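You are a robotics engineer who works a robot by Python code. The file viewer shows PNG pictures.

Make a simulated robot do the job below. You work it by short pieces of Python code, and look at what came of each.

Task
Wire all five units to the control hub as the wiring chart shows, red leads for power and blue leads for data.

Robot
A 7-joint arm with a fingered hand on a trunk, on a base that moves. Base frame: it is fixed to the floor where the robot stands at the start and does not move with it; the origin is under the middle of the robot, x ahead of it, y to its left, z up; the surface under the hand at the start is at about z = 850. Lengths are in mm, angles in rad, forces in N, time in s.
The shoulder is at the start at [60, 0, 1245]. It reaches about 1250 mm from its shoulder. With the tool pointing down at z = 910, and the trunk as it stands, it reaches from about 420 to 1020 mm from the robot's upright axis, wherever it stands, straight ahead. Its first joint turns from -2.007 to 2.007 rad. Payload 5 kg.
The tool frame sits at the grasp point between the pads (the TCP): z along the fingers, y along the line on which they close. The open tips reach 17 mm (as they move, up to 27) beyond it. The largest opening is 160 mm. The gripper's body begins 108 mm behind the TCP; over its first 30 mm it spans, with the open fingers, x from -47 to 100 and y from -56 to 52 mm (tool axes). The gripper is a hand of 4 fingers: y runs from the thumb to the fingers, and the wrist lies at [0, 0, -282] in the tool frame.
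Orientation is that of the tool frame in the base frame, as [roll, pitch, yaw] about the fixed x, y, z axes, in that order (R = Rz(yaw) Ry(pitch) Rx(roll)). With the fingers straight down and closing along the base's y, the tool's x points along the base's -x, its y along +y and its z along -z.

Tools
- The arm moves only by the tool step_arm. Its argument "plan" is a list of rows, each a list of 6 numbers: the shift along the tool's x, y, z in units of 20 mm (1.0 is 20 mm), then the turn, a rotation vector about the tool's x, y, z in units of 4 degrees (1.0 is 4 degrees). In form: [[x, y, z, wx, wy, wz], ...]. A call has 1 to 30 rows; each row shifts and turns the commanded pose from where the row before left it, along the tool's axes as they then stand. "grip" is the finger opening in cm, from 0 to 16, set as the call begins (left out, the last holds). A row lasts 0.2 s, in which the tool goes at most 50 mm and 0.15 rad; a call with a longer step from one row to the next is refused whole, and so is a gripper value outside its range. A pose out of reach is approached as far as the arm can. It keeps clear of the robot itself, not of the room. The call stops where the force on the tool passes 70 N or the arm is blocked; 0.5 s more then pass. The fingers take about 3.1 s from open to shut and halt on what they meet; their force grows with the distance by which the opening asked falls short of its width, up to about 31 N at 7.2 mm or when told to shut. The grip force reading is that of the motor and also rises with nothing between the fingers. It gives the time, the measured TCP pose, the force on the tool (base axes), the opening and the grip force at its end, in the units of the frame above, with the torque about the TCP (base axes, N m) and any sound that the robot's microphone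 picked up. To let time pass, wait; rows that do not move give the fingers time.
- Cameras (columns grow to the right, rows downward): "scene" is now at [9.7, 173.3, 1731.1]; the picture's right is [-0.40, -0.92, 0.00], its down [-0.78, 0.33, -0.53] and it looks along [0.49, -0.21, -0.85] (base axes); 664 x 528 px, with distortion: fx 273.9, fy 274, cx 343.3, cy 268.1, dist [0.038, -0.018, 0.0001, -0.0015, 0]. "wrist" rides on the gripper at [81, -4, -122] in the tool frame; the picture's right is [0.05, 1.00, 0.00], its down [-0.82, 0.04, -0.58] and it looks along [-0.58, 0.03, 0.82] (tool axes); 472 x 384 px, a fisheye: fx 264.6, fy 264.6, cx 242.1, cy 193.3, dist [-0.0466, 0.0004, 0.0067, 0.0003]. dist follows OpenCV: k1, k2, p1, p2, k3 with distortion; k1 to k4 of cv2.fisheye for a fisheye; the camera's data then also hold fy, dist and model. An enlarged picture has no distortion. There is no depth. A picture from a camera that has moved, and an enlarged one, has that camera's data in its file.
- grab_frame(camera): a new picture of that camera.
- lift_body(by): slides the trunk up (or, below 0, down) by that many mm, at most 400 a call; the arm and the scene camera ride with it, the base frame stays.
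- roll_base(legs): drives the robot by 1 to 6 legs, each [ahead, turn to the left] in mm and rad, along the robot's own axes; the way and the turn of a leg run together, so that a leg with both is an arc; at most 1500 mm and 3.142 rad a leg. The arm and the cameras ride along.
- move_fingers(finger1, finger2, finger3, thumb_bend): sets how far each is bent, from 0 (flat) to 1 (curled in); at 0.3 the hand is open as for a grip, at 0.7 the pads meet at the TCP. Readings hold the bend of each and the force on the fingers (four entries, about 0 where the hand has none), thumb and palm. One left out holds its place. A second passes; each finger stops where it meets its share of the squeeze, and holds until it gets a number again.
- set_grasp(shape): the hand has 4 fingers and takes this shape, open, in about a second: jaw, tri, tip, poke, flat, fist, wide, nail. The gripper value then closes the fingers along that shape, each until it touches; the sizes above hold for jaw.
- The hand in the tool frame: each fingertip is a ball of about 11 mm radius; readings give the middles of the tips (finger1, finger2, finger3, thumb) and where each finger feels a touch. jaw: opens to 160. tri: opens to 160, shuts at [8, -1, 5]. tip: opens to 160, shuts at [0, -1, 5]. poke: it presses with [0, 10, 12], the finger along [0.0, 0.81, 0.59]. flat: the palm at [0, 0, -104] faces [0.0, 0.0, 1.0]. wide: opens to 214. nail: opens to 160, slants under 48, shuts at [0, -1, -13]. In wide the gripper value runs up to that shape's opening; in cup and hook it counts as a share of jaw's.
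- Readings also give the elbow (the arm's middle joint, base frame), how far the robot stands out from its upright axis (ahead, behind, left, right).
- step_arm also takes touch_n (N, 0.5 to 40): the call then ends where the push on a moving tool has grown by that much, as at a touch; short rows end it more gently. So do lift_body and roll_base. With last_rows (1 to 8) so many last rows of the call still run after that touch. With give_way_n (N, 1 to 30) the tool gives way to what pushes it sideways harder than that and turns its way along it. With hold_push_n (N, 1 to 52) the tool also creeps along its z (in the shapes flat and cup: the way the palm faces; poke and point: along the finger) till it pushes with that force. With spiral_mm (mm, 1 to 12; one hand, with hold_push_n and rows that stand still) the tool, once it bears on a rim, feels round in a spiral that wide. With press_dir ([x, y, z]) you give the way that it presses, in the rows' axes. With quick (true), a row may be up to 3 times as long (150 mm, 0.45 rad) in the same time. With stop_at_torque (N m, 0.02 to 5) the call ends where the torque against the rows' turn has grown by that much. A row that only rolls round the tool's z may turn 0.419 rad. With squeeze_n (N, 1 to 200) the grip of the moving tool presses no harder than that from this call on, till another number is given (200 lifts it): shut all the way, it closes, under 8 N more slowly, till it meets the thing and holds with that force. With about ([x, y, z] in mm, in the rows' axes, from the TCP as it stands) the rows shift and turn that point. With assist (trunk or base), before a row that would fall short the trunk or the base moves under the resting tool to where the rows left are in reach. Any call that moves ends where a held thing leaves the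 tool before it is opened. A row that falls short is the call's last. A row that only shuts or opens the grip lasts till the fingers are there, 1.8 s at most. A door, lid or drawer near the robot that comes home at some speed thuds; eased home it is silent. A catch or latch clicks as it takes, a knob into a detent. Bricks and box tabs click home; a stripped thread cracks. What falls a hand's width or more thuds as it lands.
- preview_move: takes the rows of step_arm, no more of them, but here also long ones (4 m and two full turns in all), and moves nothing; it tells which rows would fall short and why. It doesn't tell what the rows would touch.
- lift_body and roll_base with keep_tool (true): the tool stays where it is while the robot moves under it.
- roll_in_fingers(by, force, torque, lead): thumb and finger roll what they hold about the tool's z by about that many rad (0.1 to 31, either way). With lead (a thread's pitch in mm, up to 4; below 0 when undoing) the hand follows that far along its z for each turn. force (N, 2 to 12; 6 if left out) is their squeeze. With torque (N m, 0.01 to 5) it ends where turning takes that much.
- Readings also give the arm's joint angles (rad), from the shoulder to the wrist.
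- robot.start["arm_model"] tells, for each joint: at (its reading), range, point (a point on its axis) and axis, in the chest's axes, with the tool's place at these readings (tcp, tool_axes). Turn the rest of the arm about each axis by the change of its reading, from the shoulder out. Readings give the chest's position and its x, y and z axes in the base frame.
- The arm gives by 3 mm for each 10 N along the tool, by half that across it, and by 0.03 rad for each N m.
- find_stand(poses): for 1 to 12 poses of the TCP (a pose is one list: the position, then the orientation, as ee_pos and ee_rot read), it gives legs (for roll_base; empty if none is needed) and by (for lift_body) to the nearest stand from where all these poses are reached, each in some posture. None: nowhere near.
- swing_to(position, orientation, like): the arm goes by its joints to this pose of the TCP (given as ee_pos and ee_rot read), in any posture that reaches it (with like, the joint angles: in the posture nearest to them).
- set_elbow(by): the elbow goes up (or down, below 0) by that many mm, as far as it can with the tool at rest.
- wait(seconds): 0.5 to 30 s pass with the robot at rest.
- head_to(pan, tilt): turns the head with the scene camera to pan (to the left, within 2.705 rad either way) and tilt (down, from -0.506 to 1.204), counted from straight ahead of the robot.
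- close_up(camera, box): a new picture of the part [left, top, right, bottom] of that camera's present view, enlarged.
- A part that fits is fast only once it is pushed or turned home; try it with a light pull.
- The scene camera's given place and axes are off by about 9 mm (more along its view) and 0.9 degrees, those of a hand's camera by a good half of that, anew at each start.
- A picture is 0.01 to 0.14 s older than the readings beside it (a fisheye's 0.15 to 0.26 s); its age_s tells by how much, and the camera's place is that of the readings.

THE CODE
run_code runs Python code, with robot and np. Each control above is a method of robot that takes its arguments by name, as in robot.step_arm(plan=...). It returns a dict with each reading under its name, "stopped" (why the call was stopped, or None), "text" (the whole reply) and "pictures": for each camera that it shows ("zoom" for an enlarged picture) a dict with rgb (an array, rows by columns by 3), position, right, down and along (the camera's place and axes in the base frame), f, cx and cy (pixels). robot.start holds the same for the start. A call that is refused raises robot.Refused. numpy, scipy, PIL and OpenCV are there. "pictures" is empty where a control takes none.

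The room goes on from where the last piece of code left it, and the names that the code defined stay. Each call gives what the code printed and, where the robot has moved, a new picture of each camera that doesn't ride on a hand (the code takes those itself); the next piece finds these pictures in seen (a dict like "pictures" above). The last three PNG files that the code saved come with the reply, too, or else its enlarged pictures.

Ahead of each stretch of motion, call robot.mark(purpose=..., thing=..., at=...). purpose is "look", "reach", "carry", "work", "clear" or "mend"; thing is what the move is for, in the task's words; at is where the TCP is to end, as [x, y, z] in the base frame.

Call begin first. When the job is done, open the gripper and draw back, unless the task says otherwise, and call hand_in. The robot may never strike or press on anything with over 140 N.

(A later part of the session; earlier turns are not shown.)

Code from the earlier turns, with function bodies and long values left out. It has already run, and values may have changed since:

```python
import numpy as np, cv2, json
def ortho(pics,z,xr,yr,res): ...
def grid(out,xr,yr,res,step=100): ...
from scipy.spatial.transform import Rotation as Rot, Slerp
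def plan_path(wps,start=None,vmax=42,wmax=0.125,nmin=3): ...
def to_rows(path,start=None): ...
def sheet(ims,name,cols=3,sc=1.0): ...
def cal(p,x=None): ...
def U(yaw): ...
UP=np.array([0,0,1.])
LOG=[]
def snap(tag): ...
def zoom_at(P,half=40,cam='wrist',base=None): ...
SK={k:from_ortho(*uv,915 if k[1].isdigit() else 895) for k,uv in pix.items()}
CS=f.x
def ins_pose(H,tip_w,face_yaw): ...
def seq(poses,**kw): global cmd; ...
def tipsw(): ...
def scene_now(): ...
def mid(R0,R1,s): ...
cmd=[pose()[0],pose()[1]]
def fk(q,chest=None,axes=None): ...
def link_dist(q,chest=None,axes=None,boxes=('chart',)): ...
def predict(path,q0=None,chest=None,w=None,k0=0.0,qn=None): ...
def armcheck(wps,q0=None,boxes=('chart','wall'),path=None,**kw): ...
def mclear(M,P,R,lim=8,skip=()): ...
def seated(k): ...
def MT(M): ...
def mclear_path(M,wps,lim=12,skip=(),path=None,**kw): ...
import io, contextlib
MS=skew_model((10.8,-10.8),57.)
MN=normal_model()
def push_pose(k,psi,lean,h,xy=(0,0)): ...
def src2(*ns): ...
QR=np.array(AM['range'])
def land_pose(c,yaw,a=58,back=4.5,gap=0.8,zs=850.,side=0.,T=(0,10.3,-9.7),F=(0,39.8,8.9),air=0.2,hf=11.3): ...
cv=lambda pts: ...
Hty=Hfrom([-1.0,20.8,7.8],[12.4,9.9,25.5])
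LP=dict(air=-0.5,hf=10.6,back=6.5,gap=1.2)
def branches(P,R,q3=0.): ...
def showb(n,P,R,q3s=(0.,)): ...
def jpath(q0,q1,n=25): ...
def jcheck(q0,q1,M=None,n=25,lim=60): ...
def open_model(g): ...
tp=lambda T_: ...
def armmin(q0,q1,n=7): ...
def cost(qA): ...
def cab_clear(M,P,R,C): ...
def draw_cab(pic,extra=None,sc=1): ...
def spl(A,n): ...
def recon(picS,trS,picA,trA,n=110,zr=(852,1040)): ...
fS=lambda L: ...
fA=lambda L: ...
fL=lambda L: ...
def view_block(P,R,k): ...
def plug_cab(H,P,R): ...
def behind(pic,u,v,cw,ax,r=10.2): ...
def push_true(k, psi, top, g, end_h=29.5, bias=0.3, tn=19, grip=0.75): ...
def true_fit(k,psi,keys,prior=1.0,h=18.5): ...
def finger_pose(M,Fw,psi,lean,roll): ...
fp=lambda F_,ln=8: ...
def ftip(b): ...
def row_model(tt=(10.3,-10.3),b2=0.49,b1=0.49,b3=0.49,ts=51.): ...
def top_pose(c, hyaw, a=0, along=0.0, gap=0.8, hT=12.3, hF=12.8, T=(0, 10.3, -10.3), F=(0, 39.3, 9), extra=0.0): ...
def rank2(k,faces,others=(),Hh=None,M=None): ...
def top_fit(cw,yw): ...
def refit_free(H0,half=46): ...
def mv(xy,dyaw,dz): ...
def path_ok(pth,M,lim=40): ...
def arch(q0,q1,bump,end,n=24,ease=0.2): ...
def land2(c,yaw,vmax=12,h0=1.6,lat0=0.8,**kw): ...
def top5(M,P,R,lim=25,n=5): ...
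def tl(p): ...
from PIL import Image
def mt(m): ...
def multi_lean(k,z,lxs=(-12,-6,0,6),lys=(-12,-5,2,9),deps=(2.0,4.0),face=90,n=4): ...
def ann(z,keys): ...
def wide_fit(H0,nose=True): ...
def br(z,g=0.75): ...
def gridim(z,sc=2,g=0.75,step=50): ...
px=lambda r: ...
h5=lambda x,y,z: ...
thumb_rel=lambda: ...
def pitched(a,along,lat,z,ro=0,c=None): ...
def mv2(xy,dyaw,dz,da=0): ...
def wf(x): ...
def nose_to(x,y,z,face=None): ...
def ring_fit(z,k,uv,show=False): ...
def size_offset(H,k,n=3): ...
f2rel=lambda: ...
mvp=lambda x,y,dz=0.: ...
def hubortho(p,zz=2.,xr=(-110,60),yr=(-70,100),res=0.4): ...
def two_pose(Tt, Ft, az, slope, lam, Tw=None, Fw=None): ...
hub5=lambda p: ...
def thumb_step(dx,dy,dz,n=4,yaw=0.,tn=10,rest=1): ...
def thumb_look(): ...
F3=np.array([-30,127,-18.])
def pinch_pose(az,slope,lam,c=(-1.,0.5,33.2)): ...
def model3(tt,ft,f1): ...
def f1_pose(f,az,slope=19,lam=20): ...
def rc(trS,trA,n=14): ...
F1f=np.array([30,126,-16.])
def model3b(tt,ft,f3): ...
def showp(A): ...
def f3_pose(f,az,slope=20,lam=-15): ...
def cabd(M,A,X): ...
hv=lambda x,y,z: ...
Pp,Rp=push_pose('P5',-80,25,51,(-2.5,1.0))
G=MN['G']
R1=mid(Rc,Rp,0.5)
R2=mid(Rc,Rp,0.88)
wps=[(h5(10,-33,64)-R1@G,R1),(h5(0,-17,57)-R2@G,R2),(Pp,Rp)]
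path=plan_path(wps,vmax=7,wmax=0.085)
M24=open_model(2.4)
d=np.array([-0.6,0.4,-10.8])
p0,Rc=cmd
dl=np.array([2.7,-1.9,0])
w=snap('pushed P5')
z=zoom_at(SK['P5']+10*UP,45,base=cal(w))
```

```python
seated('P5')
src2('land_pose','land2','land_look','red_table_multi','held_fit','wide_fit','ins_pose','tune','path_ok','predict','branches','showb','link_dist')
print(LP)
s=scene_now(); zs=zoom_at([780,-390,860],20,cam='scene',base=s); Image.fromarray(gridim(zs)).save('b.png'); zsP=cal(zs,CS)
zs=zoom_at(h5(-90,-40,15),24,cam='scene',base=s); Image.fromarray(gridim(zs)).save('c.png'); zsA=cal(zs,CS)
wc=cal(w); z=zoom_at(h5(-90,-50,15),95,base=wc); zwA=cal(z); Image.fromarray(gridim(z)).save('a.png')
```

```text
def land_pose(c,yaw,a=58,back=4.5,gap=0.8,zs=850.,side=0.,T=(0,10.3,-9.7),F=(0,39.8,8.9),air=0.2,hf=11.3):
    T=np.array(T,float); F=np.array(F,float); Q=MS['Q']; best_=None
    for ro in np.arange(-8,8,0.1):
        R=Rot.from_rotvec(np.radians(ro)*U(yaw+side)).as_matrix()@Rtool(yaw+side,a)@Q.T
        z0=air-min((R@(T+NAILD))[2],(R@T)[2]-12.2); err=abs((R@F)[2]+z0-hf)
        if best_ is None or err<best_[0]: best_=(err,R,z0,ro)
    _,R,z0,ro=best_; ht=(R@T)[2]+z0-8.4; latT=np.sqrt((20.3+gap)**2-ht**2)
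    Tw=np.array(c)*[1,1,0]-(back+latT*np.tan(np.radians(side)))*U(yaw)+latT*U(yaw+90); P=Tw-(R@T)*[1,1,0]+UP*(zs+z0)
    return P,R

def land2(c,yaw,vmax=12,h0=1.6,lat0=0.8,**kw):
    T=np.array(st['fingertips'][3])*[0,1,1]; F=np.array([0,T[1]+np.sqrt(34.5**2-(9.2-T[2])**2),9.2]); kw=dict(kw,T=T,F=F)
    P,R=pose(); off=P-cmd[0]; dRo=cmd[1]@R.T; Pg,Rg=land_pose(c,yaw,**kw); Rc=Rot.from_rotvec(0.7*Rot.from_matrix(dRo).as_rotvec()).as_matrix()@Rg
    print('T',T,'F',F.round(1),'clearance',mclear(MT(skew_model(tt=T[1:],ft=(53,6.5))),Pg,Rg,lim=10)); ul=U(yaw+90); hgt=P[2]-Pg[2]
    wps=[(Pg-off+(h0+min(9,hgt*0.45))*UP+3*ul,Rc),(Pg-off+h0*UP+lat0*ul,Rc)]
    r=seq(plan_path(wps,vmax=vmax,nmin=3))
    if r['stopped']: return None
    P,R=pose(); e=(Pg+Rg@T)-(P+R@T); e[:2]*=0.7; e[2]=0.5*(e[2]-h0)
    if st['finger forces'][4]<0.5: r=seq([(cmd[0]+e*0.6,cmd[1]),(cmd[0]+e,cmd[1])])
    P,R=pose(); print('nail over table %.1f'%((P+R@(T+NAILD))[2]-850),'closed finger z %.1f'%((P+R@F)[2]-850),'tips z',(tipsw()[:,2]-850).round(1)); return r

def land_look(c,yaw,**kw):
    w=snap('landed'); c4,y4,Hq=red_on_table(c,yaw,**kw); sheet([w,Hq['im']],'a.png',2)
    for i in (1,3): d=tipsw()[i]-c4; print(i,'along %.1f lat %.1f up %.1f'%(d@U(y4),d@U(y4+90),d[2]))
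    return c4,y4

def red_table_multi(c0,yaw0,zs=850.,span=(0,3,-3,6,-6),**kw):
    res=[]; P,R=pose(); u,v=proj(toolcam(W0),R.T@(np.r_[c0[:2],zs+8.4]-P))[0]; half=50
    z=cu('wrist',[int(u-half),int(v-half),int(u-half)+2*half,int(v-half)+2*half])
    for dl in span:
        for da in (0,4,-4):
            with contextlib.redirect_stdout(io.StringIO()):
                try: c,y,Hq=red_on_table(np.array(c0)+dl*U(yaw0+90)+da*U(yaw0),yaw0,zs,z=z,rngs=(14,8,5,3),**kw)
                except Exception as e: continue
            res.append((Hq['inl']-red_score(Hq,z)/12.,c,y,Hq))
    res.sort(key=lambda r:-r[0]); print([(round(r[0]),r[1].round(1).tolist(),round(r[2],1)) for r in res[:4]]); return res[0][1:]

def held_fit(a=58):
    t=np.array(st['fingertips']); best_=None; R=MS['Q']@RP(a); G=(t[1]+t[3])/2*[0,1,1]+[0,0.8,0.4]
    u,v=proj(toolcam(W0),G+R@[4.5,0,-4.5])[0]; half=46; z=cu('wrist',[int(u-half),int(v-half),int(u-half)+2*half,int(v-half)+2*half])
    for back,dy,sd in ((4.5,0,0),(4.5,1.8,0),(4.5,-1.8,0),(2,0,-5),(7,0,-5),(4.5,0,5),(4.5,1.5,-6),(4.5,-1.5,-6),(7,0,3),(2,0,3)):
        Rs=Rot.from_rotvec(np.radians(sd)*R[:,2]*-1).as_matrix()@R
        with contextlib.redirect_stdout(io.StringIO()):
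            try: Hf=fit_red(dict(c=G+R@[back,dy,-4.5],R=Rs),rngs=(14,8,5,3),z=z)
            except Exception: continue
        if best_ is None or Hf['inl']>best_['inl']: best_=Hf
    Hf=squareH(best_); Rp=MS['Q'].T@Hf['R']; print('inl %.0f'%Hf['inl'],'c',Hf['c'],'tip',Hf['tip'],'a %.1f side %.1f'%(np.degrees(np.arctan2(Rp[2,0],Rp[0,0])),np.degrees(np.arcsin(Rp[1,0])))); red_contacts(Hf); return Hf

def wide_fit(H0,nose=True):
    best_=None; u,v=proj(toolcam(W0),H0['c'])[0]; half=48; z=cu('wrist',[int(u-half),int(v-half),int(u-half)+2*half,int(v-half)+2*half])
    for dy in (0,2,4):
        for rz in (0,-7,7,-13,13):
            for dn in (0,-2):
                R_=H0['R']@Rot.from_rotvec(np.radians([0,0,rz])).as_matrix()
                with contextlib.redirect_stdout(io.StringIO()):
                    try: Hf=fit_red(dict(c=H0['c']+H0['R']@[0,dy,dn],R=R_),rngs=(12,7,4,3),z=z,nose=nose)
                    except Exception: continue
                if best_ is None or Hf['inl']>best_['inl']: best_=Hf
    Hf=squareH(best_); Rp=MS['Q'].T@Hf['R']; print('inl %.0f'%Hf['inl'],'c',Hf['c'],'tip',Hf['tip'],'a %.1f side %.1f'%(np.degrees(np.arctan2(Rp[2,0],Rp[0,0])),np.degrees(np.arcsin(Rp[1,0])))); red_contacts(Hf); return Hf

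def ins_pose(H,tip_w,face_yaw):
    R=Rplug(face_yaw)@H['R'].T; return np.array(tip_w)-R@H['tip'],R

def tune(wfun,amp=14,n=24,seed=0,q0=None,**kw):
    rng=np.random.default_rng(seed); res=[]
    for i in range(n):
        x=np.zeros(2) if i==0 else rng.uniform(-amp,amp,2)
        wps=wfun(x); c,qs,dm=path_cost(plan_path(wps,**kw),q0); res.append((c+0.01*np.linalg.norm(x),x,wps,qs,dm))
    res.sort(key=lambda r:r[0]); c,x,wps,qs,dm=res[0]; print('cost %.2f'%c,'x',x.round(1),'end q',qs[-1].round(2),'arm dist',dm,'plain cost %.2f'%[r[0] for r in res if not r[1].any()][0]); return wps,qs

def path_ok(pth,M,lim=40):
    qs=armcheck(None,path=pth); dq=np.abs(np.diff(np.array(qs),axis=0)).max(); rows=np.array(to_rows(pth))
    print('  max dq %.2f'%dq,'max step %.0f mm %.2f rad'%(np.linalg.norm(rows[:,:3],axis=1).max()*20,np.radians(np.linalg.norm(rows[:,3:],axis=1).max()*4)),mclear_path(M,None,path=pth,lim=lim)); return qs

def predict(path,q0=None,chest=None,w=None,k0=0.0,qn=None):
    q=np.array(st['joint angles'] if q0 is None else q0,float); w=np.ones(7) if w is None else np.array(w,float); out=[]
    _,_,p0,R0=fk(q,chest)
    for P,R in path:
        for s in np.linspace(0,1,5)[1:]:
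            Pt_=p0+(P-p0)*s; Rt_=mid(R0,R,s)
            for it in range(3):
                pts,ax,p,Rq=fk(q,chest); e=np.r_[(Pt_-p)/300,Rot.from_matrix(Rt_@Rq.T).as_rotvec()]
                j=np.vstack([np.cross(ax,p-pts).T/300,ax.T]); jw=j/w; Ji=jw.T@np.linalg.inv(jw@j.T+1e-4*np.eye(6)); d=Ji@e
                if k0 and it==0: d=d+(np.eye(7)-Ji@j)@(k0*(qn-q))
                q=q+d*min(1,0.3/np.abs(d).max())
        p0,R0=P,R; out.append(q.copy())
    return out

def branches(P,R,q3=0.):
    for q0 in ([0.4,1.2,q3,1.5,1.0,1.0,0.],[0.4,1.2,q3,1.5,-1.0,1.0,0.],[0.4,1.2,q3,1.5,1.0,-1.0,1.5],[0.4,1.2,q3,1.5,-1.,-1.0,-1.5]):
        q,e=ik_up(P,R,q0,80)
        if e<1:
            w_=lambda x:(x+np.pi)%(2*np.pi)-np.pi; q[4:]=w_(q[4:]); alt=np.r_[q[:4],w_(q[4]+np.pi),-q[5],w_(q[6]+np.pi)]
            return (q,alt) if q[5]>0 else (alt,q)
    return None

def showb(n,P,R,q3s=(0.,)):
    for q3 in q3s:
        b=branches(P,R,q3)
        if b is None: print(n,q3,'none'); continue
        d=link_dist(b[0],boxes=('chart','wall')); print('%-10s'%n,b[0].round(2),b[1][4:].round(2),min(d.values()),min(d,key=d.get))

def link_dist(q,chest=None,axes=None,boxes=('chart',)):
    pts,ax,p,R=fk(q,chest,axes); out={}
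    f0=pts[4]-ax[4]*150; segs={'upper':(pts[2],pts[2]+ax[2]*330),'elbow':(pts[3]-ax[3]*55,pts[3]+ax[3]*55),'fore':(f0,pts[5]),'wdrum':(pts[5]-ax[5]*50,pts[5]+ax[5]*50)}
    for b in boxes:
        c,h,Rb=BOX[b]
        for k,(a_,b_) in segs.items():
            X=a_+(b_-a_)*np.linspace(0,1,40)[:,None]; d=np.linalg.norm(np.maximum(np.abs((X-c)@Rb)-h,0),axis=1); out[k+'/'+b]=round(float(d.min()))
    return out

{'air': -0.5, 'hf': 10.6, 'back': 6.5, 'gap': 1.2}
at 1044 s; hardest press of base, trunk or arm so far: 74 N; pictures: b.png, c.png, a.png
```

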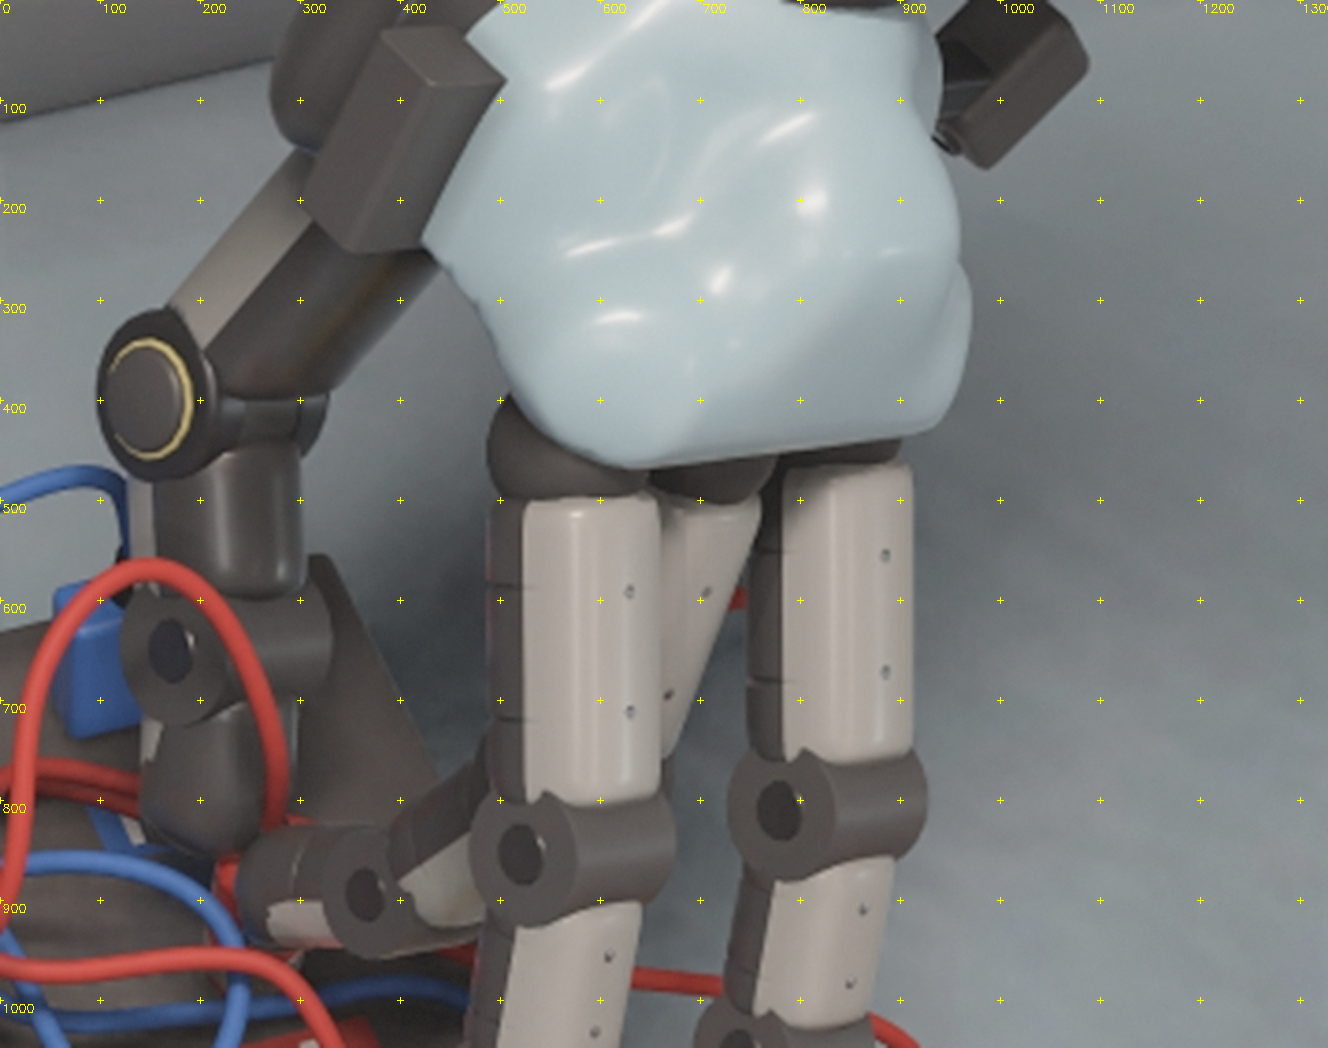

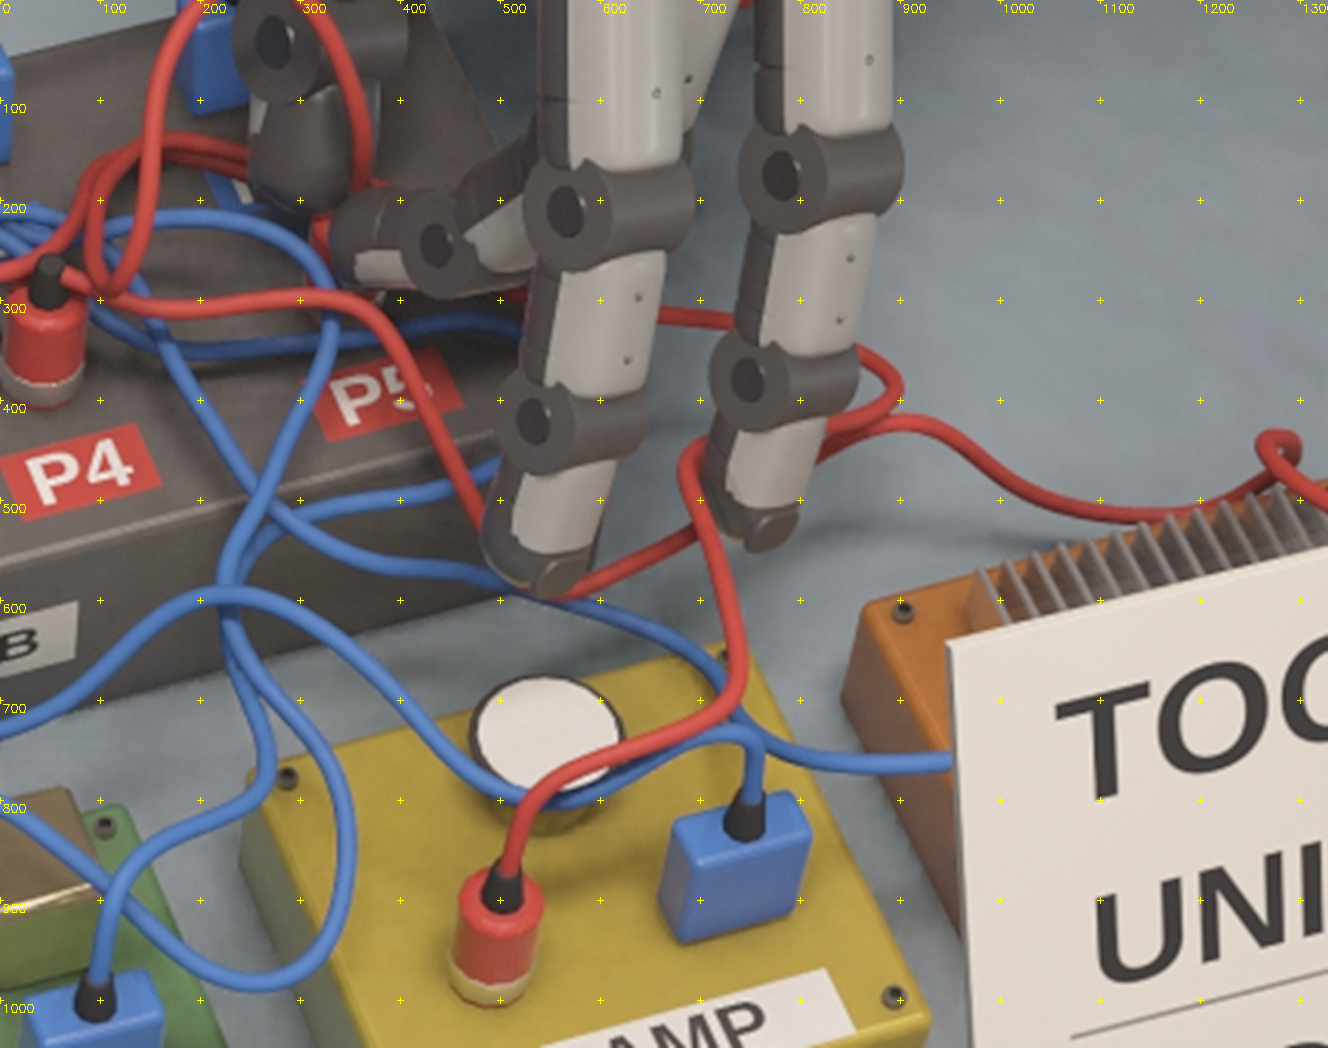

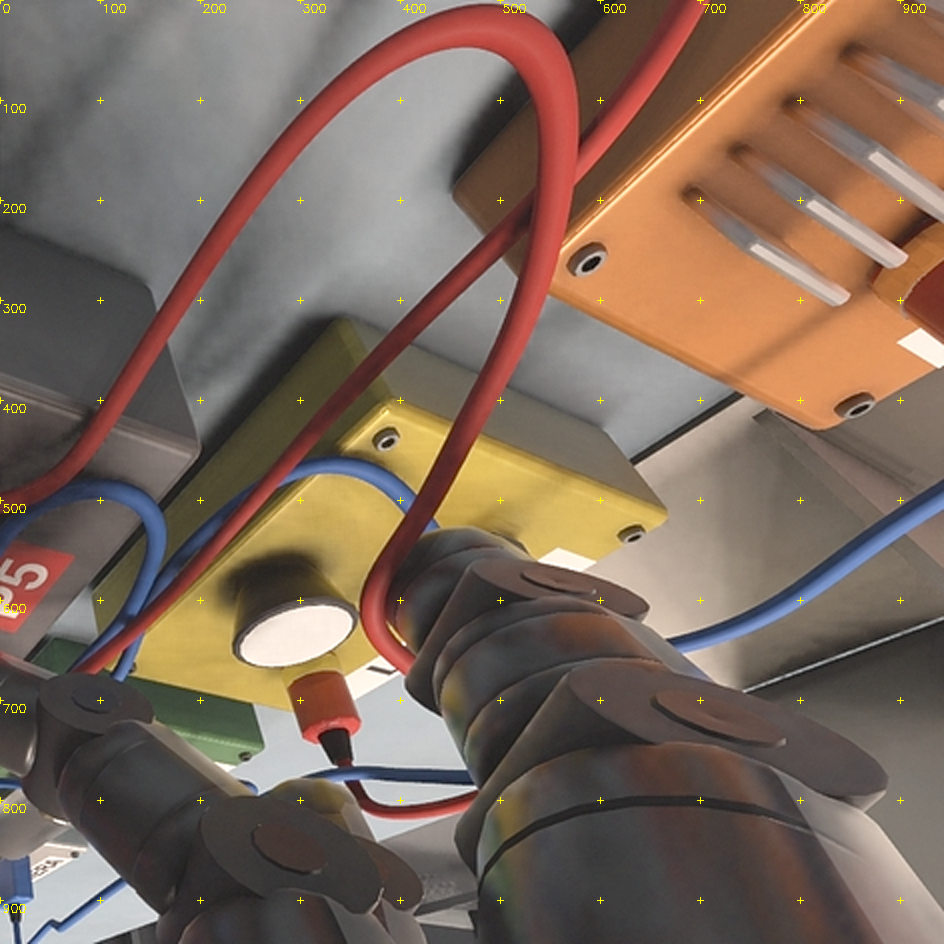

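```python
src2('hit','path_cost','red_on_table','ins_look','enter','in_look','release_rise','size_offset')
for i in range(len(LOG)-12,len(LOG)): print(i,LOG[i]['tag'],LOG[i]['pose'][0])
ims=[]
for i in (395,len(LOG)-4):
    o=ortho([cal(LOG[i]['w'])],858.4,(690,860),(-480,-280),0.35); ims.append(grid(o,(690,860),(-480,-280),0.35))
sheet(ims,'a.png',2)
```

```text
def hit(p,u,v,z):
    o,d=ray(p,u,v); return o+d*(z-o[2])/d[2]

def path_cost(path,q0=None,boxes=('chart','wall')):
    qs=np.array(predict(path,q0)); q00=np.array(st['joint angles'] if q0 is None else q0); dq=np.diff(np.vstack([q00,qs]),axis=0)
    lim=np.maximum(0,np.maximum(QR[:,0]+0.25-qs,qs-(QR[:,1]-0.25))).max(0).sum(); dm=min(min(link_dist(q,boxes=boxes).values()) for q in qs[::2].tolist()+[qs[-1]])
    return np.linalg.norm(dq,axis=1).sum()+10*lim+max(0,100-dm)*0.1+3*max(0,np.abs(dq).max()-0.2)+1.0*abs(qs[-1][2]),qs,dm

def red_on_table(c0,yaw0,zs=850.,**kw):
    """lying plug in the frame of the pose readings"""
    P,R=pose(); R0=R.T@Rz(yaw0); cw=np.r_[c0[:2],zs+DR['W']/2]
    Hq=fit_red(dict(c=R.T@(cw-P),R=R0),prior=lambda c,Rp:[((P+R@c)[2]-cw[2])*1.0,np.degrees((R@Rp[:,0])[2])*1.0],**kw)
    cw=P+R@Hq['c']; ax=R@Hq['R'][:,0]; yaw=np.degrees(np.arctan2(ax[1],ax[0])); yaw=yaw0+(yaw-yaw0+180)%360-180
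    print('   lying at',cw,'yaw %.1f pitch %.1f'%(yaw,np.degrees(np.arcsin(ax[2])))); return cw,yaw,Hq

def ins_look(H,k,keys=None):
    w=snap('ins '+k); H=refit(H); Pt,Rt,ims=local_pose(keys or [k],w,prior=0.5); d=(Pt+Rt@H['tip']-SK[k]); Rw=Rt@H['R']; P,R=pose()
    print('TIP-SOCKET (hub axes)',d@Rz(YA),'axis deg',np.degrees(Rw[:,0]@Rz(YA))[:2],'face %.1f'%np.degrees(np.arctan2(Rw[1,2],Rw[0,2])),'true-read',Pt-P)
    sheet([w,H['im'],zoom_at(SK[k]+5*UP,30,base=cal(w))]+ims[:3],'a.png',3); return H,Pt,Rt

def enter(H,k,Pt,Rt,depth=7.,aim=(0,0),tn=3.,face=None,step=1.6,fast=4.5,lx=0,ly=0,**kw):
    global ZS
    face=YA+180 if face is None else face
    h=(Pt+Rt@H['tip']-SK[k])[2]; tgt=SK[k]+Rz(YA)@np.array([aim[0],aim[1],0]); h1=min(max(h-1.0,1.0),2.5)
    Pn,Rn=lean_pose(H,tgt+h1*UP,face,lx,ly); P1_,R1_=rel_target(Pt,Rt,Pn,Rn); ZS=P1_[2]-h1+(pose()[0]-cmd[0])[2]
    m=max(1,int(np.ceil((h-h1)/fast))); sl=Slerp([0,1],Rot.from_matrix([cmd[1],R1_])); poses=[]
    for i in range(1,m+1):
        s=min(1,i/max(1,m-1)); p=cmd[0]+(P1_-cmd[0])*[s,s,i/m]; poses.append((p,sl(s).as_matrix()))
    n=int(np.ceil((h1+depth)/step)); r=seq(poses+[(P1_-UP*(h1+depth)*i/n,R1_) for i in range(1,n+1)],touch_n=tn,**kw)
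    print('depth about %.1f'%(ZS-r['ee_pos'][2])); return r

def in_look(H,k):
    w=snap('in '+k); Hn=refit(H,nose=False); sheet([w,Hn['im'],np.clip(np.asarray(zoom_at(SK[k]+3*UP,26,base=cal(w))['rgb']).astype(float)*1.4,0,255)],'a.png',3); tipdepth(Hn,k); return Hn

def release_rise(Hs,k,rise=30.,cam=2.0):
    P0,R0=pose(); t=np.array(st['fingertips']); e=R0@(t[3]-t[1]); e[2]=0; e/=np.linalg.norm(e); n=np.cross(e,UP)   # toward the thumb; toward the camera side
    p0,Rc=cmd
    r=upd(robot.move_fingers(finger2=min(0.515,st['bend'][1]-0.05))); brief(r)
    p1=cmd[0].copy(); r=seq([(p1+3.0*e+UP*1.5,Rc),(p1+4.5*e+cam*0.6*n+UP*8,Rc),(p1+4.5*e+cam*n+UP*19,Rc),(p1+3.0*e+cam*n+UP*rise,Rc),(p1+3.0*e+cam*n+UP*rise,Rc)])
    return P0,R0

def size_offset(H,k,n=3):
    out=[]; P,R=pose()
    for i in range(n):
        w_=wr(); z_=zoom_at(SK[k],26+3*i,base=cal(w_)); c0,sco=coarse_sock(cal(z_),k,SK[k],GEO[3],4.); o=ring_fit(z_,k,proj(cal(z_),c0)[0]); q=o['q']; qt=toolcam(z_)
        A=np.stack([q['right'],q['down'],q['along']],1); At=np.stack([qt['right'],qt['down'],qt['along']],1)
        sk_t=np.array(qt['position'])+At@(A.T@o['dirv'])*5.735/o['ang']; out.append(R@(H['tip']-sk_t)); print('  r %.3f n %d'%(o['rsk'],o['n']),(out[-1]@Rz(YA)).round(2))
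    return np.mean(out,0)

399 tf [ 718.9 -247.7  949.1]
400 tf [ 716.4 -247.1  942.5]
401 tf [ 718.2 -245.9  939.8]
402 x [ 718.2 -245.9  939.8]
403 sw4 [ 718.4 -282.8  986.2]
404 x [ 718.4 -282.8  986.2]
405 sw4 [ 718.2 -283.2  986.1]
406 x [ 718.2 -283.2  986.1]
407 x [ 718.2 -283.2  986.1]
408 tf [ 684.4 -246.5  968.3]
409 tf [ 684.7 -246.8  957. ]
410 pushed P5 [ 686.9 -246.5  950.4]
at 1044 s; hardest press of base, trunk or arm so far: 74 N; pictures: a.png
```

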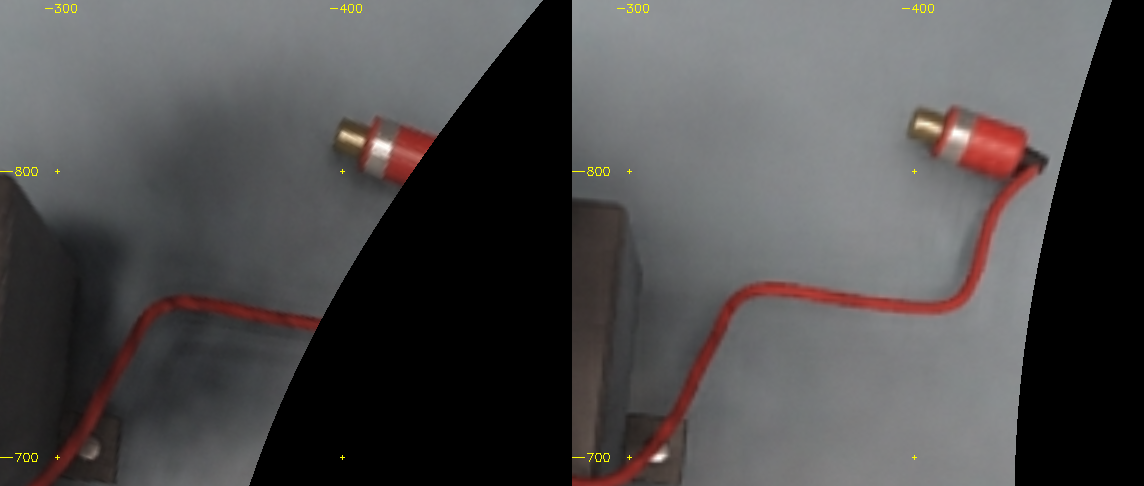

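```python
c=np.array([809.,-423.,858.4]); yaw=70.
LK=dict(LP,side=2,back=6,air=-0.2)
Pl,Rl=land_pose(c,yaw,**LK); print(Pl,mclear(MT(MS),Pl,Rl,lim=25))
print(QR.round(2).tolist())
showb('pick',Pl,Rl,(-0.3,0.,0.3,0.6))
print({k:Hty[k] for k in ('c','tip')})
rank2('Up',range(-180,180,15))
for f in (-30,-15,0,120,135,145):
    showb('Up %d'%f,*ins_pose(Hty,SK['Up']-5*UP,f),(-0.3,0.,0.3))
```

```text
[ 785.65 -409.89  855.58] {'f2/table': 1.4, 'f3/table': 5.7, 'thumb/table': 1.0, 'palm/table': 12.5}
[[-1.95, 1.95], [-0.31, 2.71], [-2.57, 2.57], [0.03, 2.57], [-2.86, 2.86], [-2.01, 2.01], [-3.0, 3.0]]
pick       [ 0.66  1.59 -0.3   0.98  1.6   1.31 -1.21] [-1.54 -1.31  1.94] 134 fore/chart
pick       [ 0.81  1.57  0.    0.98  1.3   1.15 -1.19] [-1.84 -1.15  1.96] 117 fore/chart
pick       [ 0.97  1.59  0.3   0.98  0.97  1.   -1.11] [-2.18 -1.    2.04] 92 fore/chart
pick       [ 1.11  1.66  0.6   0.98  0.58  0.88 -0.96] [-2.57 -0.88  2.19] 59 fore/chart
{'c': array([-1. , 20.8,  7.8]), 'tip': array([12.4,  9.9, 25.5])}
-180  | push 9.5 thumb/motor {}
 -15 skew  2.3 thumb/plugCd   {'f1': -2, 'thumb': -14} view 14.6 ([-0.36, 1.08, 2.09], 255) 
   0  | push 8.2 f2/bootUd {'f1': -11}
 135 skew  4.0 f2/motor       {'f2': 2} view 44.6 ([2.91, 1.25, 2.09], 97) | push 5.1 f2/motor {'f2': -2}
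 150 skew  3.9 thumb/plugUd   {} view 64.1 ([2.6, 1.11, 1.95], 53) 
Up -30     [-0.21  1.27 -0.3   1.53  0.11  1.13  1.9 ] [-3.03 -1.13 -1.24] 243 wdrum/wall
Up -30     [-0.    1.24  0.    1.53 -0.21  1.14  2.14] [ 2.93 -1.14 -1.  ] 234 wdrum/wall
Up -30     [ 0.21  1.27  0.3   1.53 -0.51  1.22  2.37] [ 2.63 -1.22 -0.78] 227 wdrum/wall
Up -15     [-0.3   1.25 -0.3   1.6  -0.03  1.03  1.83] [ 3.12 -1.03 -1.31] 265 wdrum/wall
Up -15     [-0.07  1.22  0.    1.6  -0.36  1.08  2.09] [ 2.78 -1.08 -1.05] 255 wdrum/wall
Up -15     [ 0.15  1.25  0.3   1.6  -0.67  1.19  2.31] [ 2.48 -1.19 -0.83] 249 wdrum/wall
Up 0       [-0.38  1.22 -0.3   1.69 -0.18  0.91  1.79] [ 2.96 -0.91 -1.35] 297 wdrum/wall
Up 0       [-0.14  1.19  0.    1.69 -0.54  0.99  2.06] [ 2.61 -0.99 -1.08] 287 wdrum/wall
Up 0       [ 0.09  1.22  0.3   1.69 -0.84  1.14  2.28] [ 2.31 -1.14 -0.87] 282 wdrum/wall
Up 120     [-0.27  1.27 -0.3   2.45 -3.07  1.26  2.73] [ 0.08 -1.26 -0.41] 144 wdrum/chart
Up 120     [ 0.12  1.22  0.    2.45 -3.05  1.3   2.32] [ 0.09 -1.3  -0.82] 145 wdrum/chart
Up 120     [ 0.51  1.28  0.3   2.45 -3.05  1.33  1.91] [ 0.09 -1.33 -1.23] 150 fore/chart
Up 135     [-0.07  1.26 -0.3   2.43  2.91  1.35  2.48] [-0.23 -1.35 -0.66] 94 wdrum/chart
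Up 135     [0.31 1.21 0.   2.43 2.91 1.25 2.09] [-0.24 -1.25 -1.05] 97 wdrum/chart
Up 135     [0.69 1.26 0.3  2.43 2.94 1.17 1.69] [-0.2  -1.17 -1.45] 105 wdrum/chart
Up 145     [ 0.05  1.24 -0.3   2.4   2.69  1.33  2.34] [-0.45 -1.33 -0.81] 63 wdrum/chart
Up 145     [0.41 1.19 0.   2.4  2.7  1.17 1.98] [-0.44 -1.17 -1.16] 67 wdrum/chart
Up 145     [0.78 1.24 0.3  2.4  2.77 1.02 1.6 ] [-0.38 -1.02 -1.54] 75 wdrum/chart
at 1044 s; hardest press of base, trunk or arm so far: 74 N; pictures: none, as the robot has not moved
```

```python
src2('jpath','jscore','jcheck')
Hov=(Pl+34*UP+10*U(yaw+90)+6*U(yaw),Rl)
p0,R0=cmd[0].copy(),cmd[1]
pre=[(p0+UP*u_,R0) for u_ in (2.,4.5,9.,17.,30.)]+[(p0+UP*48+6*U(-85),R0),(p0+UP*68+16*U(-85),R0)]
qpre=predict(pre); print(qpre[-1].round(2))
M26=open_model(2.6)
def build(q3,bump,hump,n):
    q1=branches(Hov[0],Hov[1],q3)[0]; q0=qpre[-1]; ss=np.linspace(0,1,n+1)[1:]
    ss=np.interp(ss,[0,0.8,0.9,1],[0,0.87,0.96,1]); Pa,Ra=fk(q0)[2:4]; Pb,Rb=fk(q1)[2:4]; out=[]
    for s in ss:
        sw_=np.interp(s,[0,0.9,1],[0,0.97,1]); R_=fk(q0+(q1-q0)*sw_+np.array(bump)*np.sin(np.pi*sw_))[3]
        dR=Rot.from_rotvec((1-s)*Rot.from_matrix(pre[-1][1]@Ra.T).as_rotvec()+s*Rot.from_matrix(Hov[1]@Rb.T).as_rotvec()).as_matrix()
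        e=0.5-0.5*np.cos(np.pi*min(1,s/0.95)); p=pre[-1][0]+(Hov[0]-pre[-1][0])*[e,e,s**2.2]+np.array(hump)*np.sin(np.pi*s)
        out.append((p,dR@R_))
    return out
for q3 in (0.,0.2):
    pth=build(q3,np.zeros(7),[0,0,50],28); qs=np.array(predict(pth,qpre[-1])); print(qs[::3].round(2)); print(qs[-1].round(2),mclear_path(M26,None,path=pth,lim=40), min(min(link_dist(q,boxes=('chart','wall')).values()) for q in qs))
    rows=np.array(to_rows(pth,pre[-1])); print('max step %.0f mm %.2f rad'%(np.linalg.norm(rows[:,:3],axis=1).max()*20,np.radians(np.linalg.norm(rows[:,3:],axis=1).max()*4)))
```

```text
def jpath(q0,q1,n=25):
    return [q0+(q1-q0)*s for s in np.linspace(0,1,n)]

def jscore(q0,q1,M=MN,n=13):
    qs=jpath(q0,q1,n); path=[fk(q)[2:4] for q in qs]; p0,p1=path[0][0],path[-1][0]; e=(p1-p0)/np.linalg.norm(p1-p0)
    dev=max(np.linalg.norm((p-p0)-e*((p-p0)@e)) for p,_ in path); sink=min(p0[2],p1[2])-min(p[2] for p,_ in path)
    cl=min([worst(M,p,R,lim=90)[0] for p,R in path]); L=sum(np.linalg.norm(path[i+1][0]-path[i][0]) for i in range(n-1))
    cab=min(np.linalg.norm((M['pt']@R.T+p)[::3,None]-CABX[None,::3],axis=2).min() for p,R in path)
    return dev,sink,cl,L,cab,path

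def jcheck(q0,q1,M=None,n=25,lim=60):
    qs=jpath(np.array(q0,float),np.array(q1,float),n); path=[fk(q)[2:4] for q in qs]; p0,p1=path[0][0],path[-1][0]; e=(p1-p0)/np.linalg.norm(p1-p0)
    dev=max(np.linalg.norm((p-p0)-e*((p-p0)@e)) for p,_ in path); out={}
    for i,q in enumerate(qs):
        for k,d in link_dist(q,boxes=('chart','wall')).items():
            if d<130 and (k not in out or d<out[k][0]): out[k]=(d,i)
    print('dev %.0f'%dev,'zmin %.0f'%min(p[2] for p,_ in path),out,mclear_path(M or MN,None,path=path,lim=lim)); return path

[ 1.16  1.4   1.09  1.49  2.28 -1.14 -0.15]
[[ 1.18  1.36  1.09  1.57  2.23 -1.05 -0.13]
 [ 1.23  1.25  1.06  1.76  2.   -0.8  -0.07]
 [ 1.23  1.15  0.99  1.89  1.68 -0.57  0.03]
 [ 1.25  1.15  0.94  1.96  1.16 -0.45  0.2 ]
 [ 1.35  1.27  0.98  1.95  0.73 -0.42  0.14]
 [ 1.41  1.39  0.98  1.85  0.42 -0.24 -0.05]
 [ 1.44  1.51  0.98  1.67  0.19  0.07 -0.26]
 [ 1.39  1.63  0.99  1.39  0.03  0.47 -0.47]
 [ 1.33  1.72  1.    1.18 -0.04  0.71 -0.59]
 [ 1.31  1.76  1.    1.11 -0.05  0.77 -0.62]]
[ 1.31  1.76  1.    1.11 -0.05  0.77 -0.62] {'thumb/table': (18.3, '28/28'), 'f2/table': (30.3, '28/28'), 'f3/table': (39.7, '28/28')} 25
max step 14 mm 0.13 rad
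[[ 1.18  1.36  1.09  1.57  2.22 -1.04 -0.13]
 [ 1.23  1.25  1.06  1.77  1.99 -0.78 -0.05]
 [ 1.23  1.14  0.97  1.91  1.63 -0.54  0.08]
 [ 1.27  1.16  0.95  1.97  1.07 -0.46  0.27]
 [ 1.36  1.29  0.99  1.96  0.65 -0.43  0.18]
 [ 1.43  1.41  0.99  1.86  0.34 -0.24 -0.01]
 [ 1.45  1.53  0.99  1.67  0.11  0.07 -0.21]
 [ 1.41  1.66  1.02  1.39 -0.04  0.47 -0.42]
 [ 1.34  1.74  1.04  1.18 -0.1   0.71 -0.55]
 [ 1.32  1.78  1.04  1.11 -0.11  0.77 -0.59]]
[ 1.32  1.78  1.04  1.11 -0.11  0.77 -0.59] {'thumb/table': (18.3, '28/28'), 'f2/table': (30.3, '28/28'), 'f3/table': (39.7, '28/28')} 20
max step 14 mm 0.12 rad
at 1044 s; hardest press of base, trunk or arm so far: 74 N; pictures: none, as the robot has not moved
```

```python
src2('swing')
for q3 in (-0.3,0.,0.15):
    for hz in (34,60):
        Hv2=(Pl+hz*UP+10*U(yaw+90)+6*U(yaw),Rl); q1=branches(Hv2[0],Hv2[1],q3)[0]; print(q3,hz,q1.round(2)); pth=jcheck(qpre[-1],q1,M26)
print(np.array([p for p,_ in pth]).round(0)[::2].tolist())
```

```text
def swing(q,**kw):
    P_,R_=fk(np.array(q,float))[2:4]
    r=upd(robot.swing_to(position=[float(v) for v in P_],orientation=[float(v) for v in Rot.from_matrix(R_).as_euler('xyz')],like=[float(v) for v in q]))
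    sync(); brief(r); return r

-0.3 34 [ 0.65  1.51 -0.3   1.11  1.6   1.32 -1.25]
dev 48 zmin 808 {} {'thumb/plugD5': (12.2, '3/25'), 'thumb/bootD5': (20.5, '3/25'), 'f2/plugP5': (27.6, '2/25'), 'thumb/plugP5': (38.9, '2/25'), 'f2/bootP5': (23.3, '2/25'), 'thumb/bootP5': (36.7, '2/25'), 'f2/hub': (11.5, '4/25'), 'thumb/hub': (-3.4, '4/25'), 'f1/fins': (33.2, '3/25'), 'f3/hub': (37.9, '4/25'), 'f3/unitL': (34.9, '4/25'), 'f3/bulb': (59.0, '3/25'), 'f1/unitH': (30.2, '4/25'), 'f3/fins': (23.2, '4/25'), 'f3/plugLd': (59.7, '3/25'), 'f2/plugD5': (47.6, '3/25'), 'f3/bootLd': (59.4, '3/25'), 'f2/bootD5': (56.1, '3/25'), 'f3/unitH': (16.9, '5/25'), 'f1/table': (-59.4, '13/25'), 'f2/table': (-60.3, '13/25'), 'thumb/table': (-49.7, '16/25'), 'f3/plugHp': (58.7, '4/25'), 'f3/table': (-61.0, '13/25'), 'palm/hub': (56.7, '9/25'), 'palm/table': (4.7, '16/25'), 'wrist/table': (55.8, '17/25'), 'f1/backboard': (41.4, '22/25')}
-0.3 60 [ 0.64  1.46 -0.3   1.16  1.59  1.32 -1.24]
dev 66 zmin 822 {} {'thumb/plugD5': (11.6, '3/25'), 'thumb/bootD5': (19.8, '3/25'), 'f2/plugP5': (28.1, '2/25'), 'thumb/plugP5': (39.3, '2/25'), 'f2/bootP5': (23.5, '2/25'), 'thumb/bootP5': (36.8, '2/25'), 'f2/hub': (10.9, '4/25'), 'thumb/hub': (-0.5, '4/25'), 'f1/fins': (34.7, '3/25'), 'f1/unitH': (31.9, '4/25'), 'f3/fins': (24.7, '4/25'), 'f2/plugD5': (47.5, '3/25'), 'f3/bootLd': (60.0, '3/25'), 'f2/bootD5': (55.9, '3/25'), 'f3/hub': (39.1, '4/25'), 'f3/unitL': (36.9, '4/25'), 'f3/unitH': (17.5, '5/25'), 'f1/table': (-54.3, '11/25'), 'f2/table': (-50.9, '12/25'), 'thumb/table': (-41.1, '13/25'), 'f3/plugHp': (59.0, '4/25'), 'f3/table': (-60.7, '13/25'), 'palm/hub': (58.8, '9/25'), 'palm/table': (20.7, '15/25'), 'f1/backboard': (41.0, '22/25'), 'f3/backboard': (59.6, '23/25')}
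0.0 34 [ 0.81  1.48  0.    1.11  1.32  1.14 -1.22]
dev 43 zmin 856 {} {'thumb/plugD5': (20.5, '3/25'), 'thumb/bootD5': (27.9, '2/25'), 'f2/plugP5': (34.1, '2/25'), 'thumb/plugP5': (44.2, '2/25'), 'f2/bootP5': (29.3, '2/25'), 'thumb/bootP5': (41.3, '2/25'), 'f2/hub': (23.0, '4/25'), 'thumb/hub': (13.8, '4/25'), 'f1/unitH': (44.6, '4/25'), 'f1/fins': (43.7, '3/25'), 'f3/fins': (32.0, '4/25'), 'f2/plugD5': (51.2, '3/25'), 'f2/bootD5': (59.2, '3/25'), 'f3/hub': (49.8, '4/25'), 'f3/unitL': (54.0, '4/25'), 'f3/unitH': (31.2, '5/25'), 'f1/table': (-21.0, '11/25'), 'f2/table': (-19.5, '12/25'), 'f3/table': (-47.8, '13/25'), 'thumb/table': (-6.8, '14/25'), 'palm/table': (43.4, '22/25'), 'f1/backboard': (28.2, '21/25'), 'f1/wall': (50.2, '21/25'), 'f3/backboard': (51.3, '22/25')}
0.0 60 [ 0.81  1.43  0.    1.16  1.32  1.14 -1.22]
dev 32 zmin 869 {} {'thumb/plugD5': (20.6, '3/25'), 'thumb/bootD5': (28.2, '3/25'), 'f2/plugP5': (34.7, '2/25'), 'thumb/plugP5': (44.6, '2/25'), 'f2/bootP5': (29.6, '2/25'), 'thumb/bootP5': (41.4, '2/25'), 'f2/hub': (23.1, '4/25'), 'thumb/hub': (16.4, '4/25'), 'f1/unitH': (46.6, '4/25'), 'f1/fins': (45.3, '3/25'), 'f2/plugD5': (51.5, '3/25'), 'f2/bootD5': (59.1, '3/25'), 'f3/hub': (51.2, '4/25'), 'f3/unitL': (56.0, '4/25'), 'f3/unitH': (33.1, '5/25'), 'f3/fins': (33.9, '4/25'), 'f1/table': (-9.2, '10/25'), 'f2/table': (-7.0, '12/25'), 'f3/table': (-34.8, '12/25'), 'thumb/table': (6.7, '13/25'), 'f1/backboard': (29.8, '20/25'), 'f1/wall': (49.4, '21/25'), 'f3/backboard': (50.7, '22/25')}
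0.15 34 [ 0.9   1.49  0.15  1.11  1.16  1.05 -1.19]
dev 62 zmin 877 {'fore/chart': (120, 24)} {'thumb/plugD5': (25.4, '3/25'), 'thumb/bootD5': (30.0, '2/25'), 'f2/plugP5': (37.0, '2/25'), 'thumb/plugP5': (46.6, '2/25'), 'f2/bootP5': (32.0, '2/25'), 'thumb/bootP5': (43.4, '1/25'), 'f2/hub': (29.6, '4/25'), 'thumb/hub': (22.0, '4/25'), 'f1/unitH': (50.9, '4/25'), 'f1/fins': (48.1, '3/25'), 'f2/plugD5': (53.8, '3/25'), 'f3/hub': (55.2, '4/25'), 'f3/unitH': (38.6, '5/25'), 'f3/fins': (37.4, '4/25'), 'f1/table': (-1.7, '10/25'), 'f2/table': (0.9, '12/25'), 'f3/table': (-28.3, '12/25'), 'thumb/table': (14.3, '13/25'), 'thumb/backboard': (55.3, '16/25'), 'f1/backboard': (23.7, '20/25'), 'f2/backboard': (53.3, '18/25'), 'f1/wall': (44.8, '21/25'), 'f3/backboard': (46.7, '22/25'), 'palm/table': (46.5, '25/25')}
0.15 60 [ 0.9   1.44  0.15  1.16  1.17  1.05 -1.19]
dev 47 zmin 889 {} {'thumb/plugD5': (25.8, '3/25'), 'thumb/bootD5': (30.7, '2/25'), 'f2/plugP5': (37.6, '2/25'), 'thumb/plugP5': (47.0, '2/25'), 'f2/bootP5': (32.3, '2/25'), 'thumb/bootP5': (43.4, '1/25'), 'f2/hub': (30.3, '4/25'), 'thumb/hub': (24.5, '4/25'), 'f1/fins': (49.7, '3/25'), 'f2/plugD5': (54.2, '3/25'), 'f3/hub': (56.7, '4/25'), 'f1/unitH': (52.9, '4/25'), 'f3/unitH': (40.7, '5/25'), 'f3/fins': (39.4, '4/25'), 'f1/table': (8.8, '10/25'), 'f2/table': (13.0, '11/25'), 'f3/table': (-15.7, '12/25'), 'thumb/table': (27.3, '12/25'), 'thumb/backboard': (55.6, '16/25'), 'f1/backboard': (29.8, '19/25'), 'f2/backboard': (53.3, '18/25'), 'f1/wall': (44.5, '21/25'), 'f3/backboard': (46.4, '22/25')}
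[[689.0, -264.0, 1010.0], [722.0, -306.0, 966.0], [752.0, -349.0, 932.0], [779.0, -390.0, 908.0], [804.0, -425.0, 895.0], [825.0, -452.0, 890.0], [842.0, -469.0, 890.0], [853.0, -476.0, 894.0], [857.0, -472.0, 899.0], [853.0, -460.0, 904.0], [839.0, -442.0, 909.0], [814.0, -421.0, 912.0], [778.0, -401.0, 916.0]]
at 1044 s; hardest press of base, trunk or arm so far: 74 N; pictures: none, as the robot has not moved
```

```python
res=[]
for dz,sh in ((70,16),(100,30),(125,45)):
    pre=[(p0+UP*u_,R0) for u_ in (2.,4.5,9.,17.,30.)]+[(p0+UP*48+5*U(-75),R0),(p0+UP*(48+dz)/2+sh*0.55*U(-70),R0),(p0+UP*dz+sh*U(-65),R0)]
    qp=predict(pre)[-1]
    for q3 in (0.1,0.2):
        for hz in (70,100,130):
            Hv2=(Pl+hz*UP+10*U(yaw+90)+6*U(yaw),Rl); q1=branches(Hv2[0],Hv2[1],q3)[0]
            with contextlib.redirect_stdout(io.StringIO()): pth=jcheck(qp,q1,M26)
            o=mclear_path(M26,None,path=pth[2:],lim=120); g_=lambda n:min([v[0] for k,v in o.items() if k.endswith(n)]+[120])
            ql=branches(Pl,Rl,q3)[0]
            print(dz,q3,hz,'table',g_('table'),'hub',g_('hub'),'fins',g_('fins'),'back',g_('backboard'),'wall',g_('wall'),'chart at pick',min(link_dist(ql).values()))
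```

```text
70 0.1 70 table -15.4 hub 24.1 fins 43.0 back 30.8 wall 44.4 chart at pick 109
70 0.1 100 table -1.4 hub 27.3 fins 45.4 back 41.7 wall 43.7 chart at pick 109
70 0.1 130 table 11.5 hub 30.6 fins 47.9 back 53.1 wall 42.8 chart at pick 109
70 0.2 70 table -3.4 hub 29.1 fins 46.5 back 33.6 wall 41.5 chart at pick 101
70 0.2 100 table 9.9 hub 32.2 fins 48.9 back 46.6 wall 40.9 chart at pick 101
70 0.2 130 table 22.8 hub 35.4 fins 51.5 back 53.1 wall 40.1 chart at pick 101
100 0.1 70 table 2.5 hub 52.7 fins 62.7 back 32.4 wall 40.8 chart at pick 109
100 0.1 100 table 17.0 hub 55.6 fins 65.2 back 45.6 wall 39.9 chart at pick 109
100 0.1 130 table 30.5 hub 58.6 fins 68.0 back 50.6 wall 38.9 chart at pick 109
100 0.2 70 table 14.6 hub 57.9 fins 66.9 back 36.7 wall 37.8 chart at pick 101
100 0.2 100 table 28.9 hub 60.8 fins 69.5 back 44.6 wall 37.2 chart at pick 101
100 0.2 130 table 41.9 hub 63.8 fins 72.4 back 53.0 wall 36.4 chart at pick 101
125 0.1 70 table 18.2 hub 69.8 fins 81.9 back 34.7 wall 36.7 chart at pick 109
125 0.1 100 table 32.8 hub 77.3 fins 84.9 back 41.4 wall 35.8 chart at pick 109
125 0.1 130 table 47.2 hub 84.0 fins 88.2 back 49.4 wall 34.8 chart at pick 109
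125 0.2 70 table 30.3 hub 69.8 fins 86.3 back 36.5 wall 34.0 chart at pick 101
125 0.2 100 table 44.9 hub 77.3 fins 89.3 back 43.5 wall 33.4 chart at pick 101
125 0.2 130 table 58.6 hub 89.3 fins 92.6 back 55.1 wall 32.6 chart at pick 101
at 1044 s; hardest press of base, trunk or arm so far: 74 N; pictures: none, as the robot has not moved
```

```python
dz,sh=105,30
pre=[(p0+UP*u_,R0) for u_ in (2.,4.5,9.,17.,30.)]+[(p0+UP*50+5*U(-80),R0),(p0+UP*75+16*U(-80),R0),(p0+UP*96+26*U(-80),R0),(p0+UP*dz+sh*U(-80),R0)]
qp=predict(pre)[-1]
for dx in (0,-25,-45):
  for q3 in (0.1,0.2):
    hz=125; Hv2=(Pl+hz*UP+10*U(yaw+90)+6*U(yaw)+[dx,0,0],Rl); q1=branches(Hv2[0],Hv2[1],q3)[0]
    with contextlib.redirect_stdout(io.StringIO()): pth=jcheck(qp,q1,M26)
    o=mclear_path(M26,None,path=pth[2:],lim=120); g_=lambda n:min([v[0] for k,v in o.items() if k.endswith(n)]+[120])
    ql=predict(plan_path([Hov,(Pl,Rl)],start=Hv2),q1)[-1]
    print(dx,q3,'table',g_('table'),'hub',g_('hub'),'fins',g_('fins'),'back',g_('backboard'),'wall',g_('wall'),'chart at pick',min(link_dist(ql).values()),ql.round(2),'arm',min(min(link_dist(q,boxes=('chart','wall')).values()) for q in jpath(qp,q1)))
```

```text
0 0.1 table 30.3 hub 60.9 fins 65.5 back 52.5 wall 41.1 chart at pick 110 [ 0.86  1.57  0.09  0.98  1.2   1.1  -1.17] arm 153
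0 0.2 table 41.7 hub 68.1 fins 70.2 back 54.6 wall 38.5 chart at pick 103 [ 0.91  1.58  0.18  0.98  1.1   1.06 -1.14] arm 153
-25 0.1 table 31.4 hub 59.7 fins 63.7 back 67.5 wall 59.5 chart at pick 110 [ 0.86  1.57  0.09  0.98  1.2   1.1  -1.17] arm 128
-25 0.2 table 42.8 hub 67.0 fins 68.3 back 67.9 wall 57.2 chart at pick 103 [ 0.91  1.58  0.18  0.98  1.1   1.06 -1.14] arm 128
-45 0.1 table 32.1 hub 59.2 fins 62.3 back 78.1 wall 74.3 chart at pick 110 [ 0.86  1.57  0.09  0.98  1.2   1.1  -1.17] arm 108
-45 0.2 table 43.5 hub 66.6 fins 66.9 back 79.2 wall 72.1 chart at pick 103 [ 0.91  1.58  0.18  0.98  1.1   1.06 -1.14] arm 108
at 1044 s; hardest press of base, trunk or arm so far: 74 N; pictures: none, as the robot has not moved
```

```python
pre=[(p0+UP*u_,R0) for u_ in (2.,4.5,8.,12.,19.,31.)]+[(p0+UP*50+5*U(-80),R0),(p0+UP*75+16*U(-80),R0),(p0+UP*96+26*U(-80),R0),(p0+UP*dz+sh*U(-80),R0)]
robot.mark(purpose='clear',thing='red plug at P5',at=[float(v) for v in pre[-1][0]])
r=seq(pre,grip=2.8,squeeze_n=30)
w=snap('left P5'); Image.fromarray(cv2.resize(br(w,0.8),None,fx=2.2,fy=2.2,interpolation=cv2.INTER_CUBIC)).save('a.png')
s=scene_now(); zs=zoom_at(h5(-60,-10,15),32,cam='scene',base=s); Image.fromarray(gridim(zs)).save('b.png')
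```

```text
t 1046.7 stop None pos [691.7, -276.4, 1049.2] F [0.0, -0.7, 0.0] T [-0.02, -0.01, 0.01] q [1.178, 1.361, 1.127, 1.485, 2.313, -1.183, -0.152]
   bend [0.02, 0.63, 0.02, 0.63] ff [0.0, 0.0, 0.0, 0.1, 0.0, 0.0] tips [-0.1, 24.7, 5.2] [-0.8, -27.9, 4.1] err [-0.9   1.48  2.05] [-0.06 -0.09 -0.31]
   >> joints allow a turn about the tool's z of: [3.491, -2.967]
   >> hardest press of base, trunk or arm so far: 74 N
   >> stops so far: 1
at 1047 s; hardest press of base, trunk or arm so far: 74 N; pictures: scene, a.png, b.png
```

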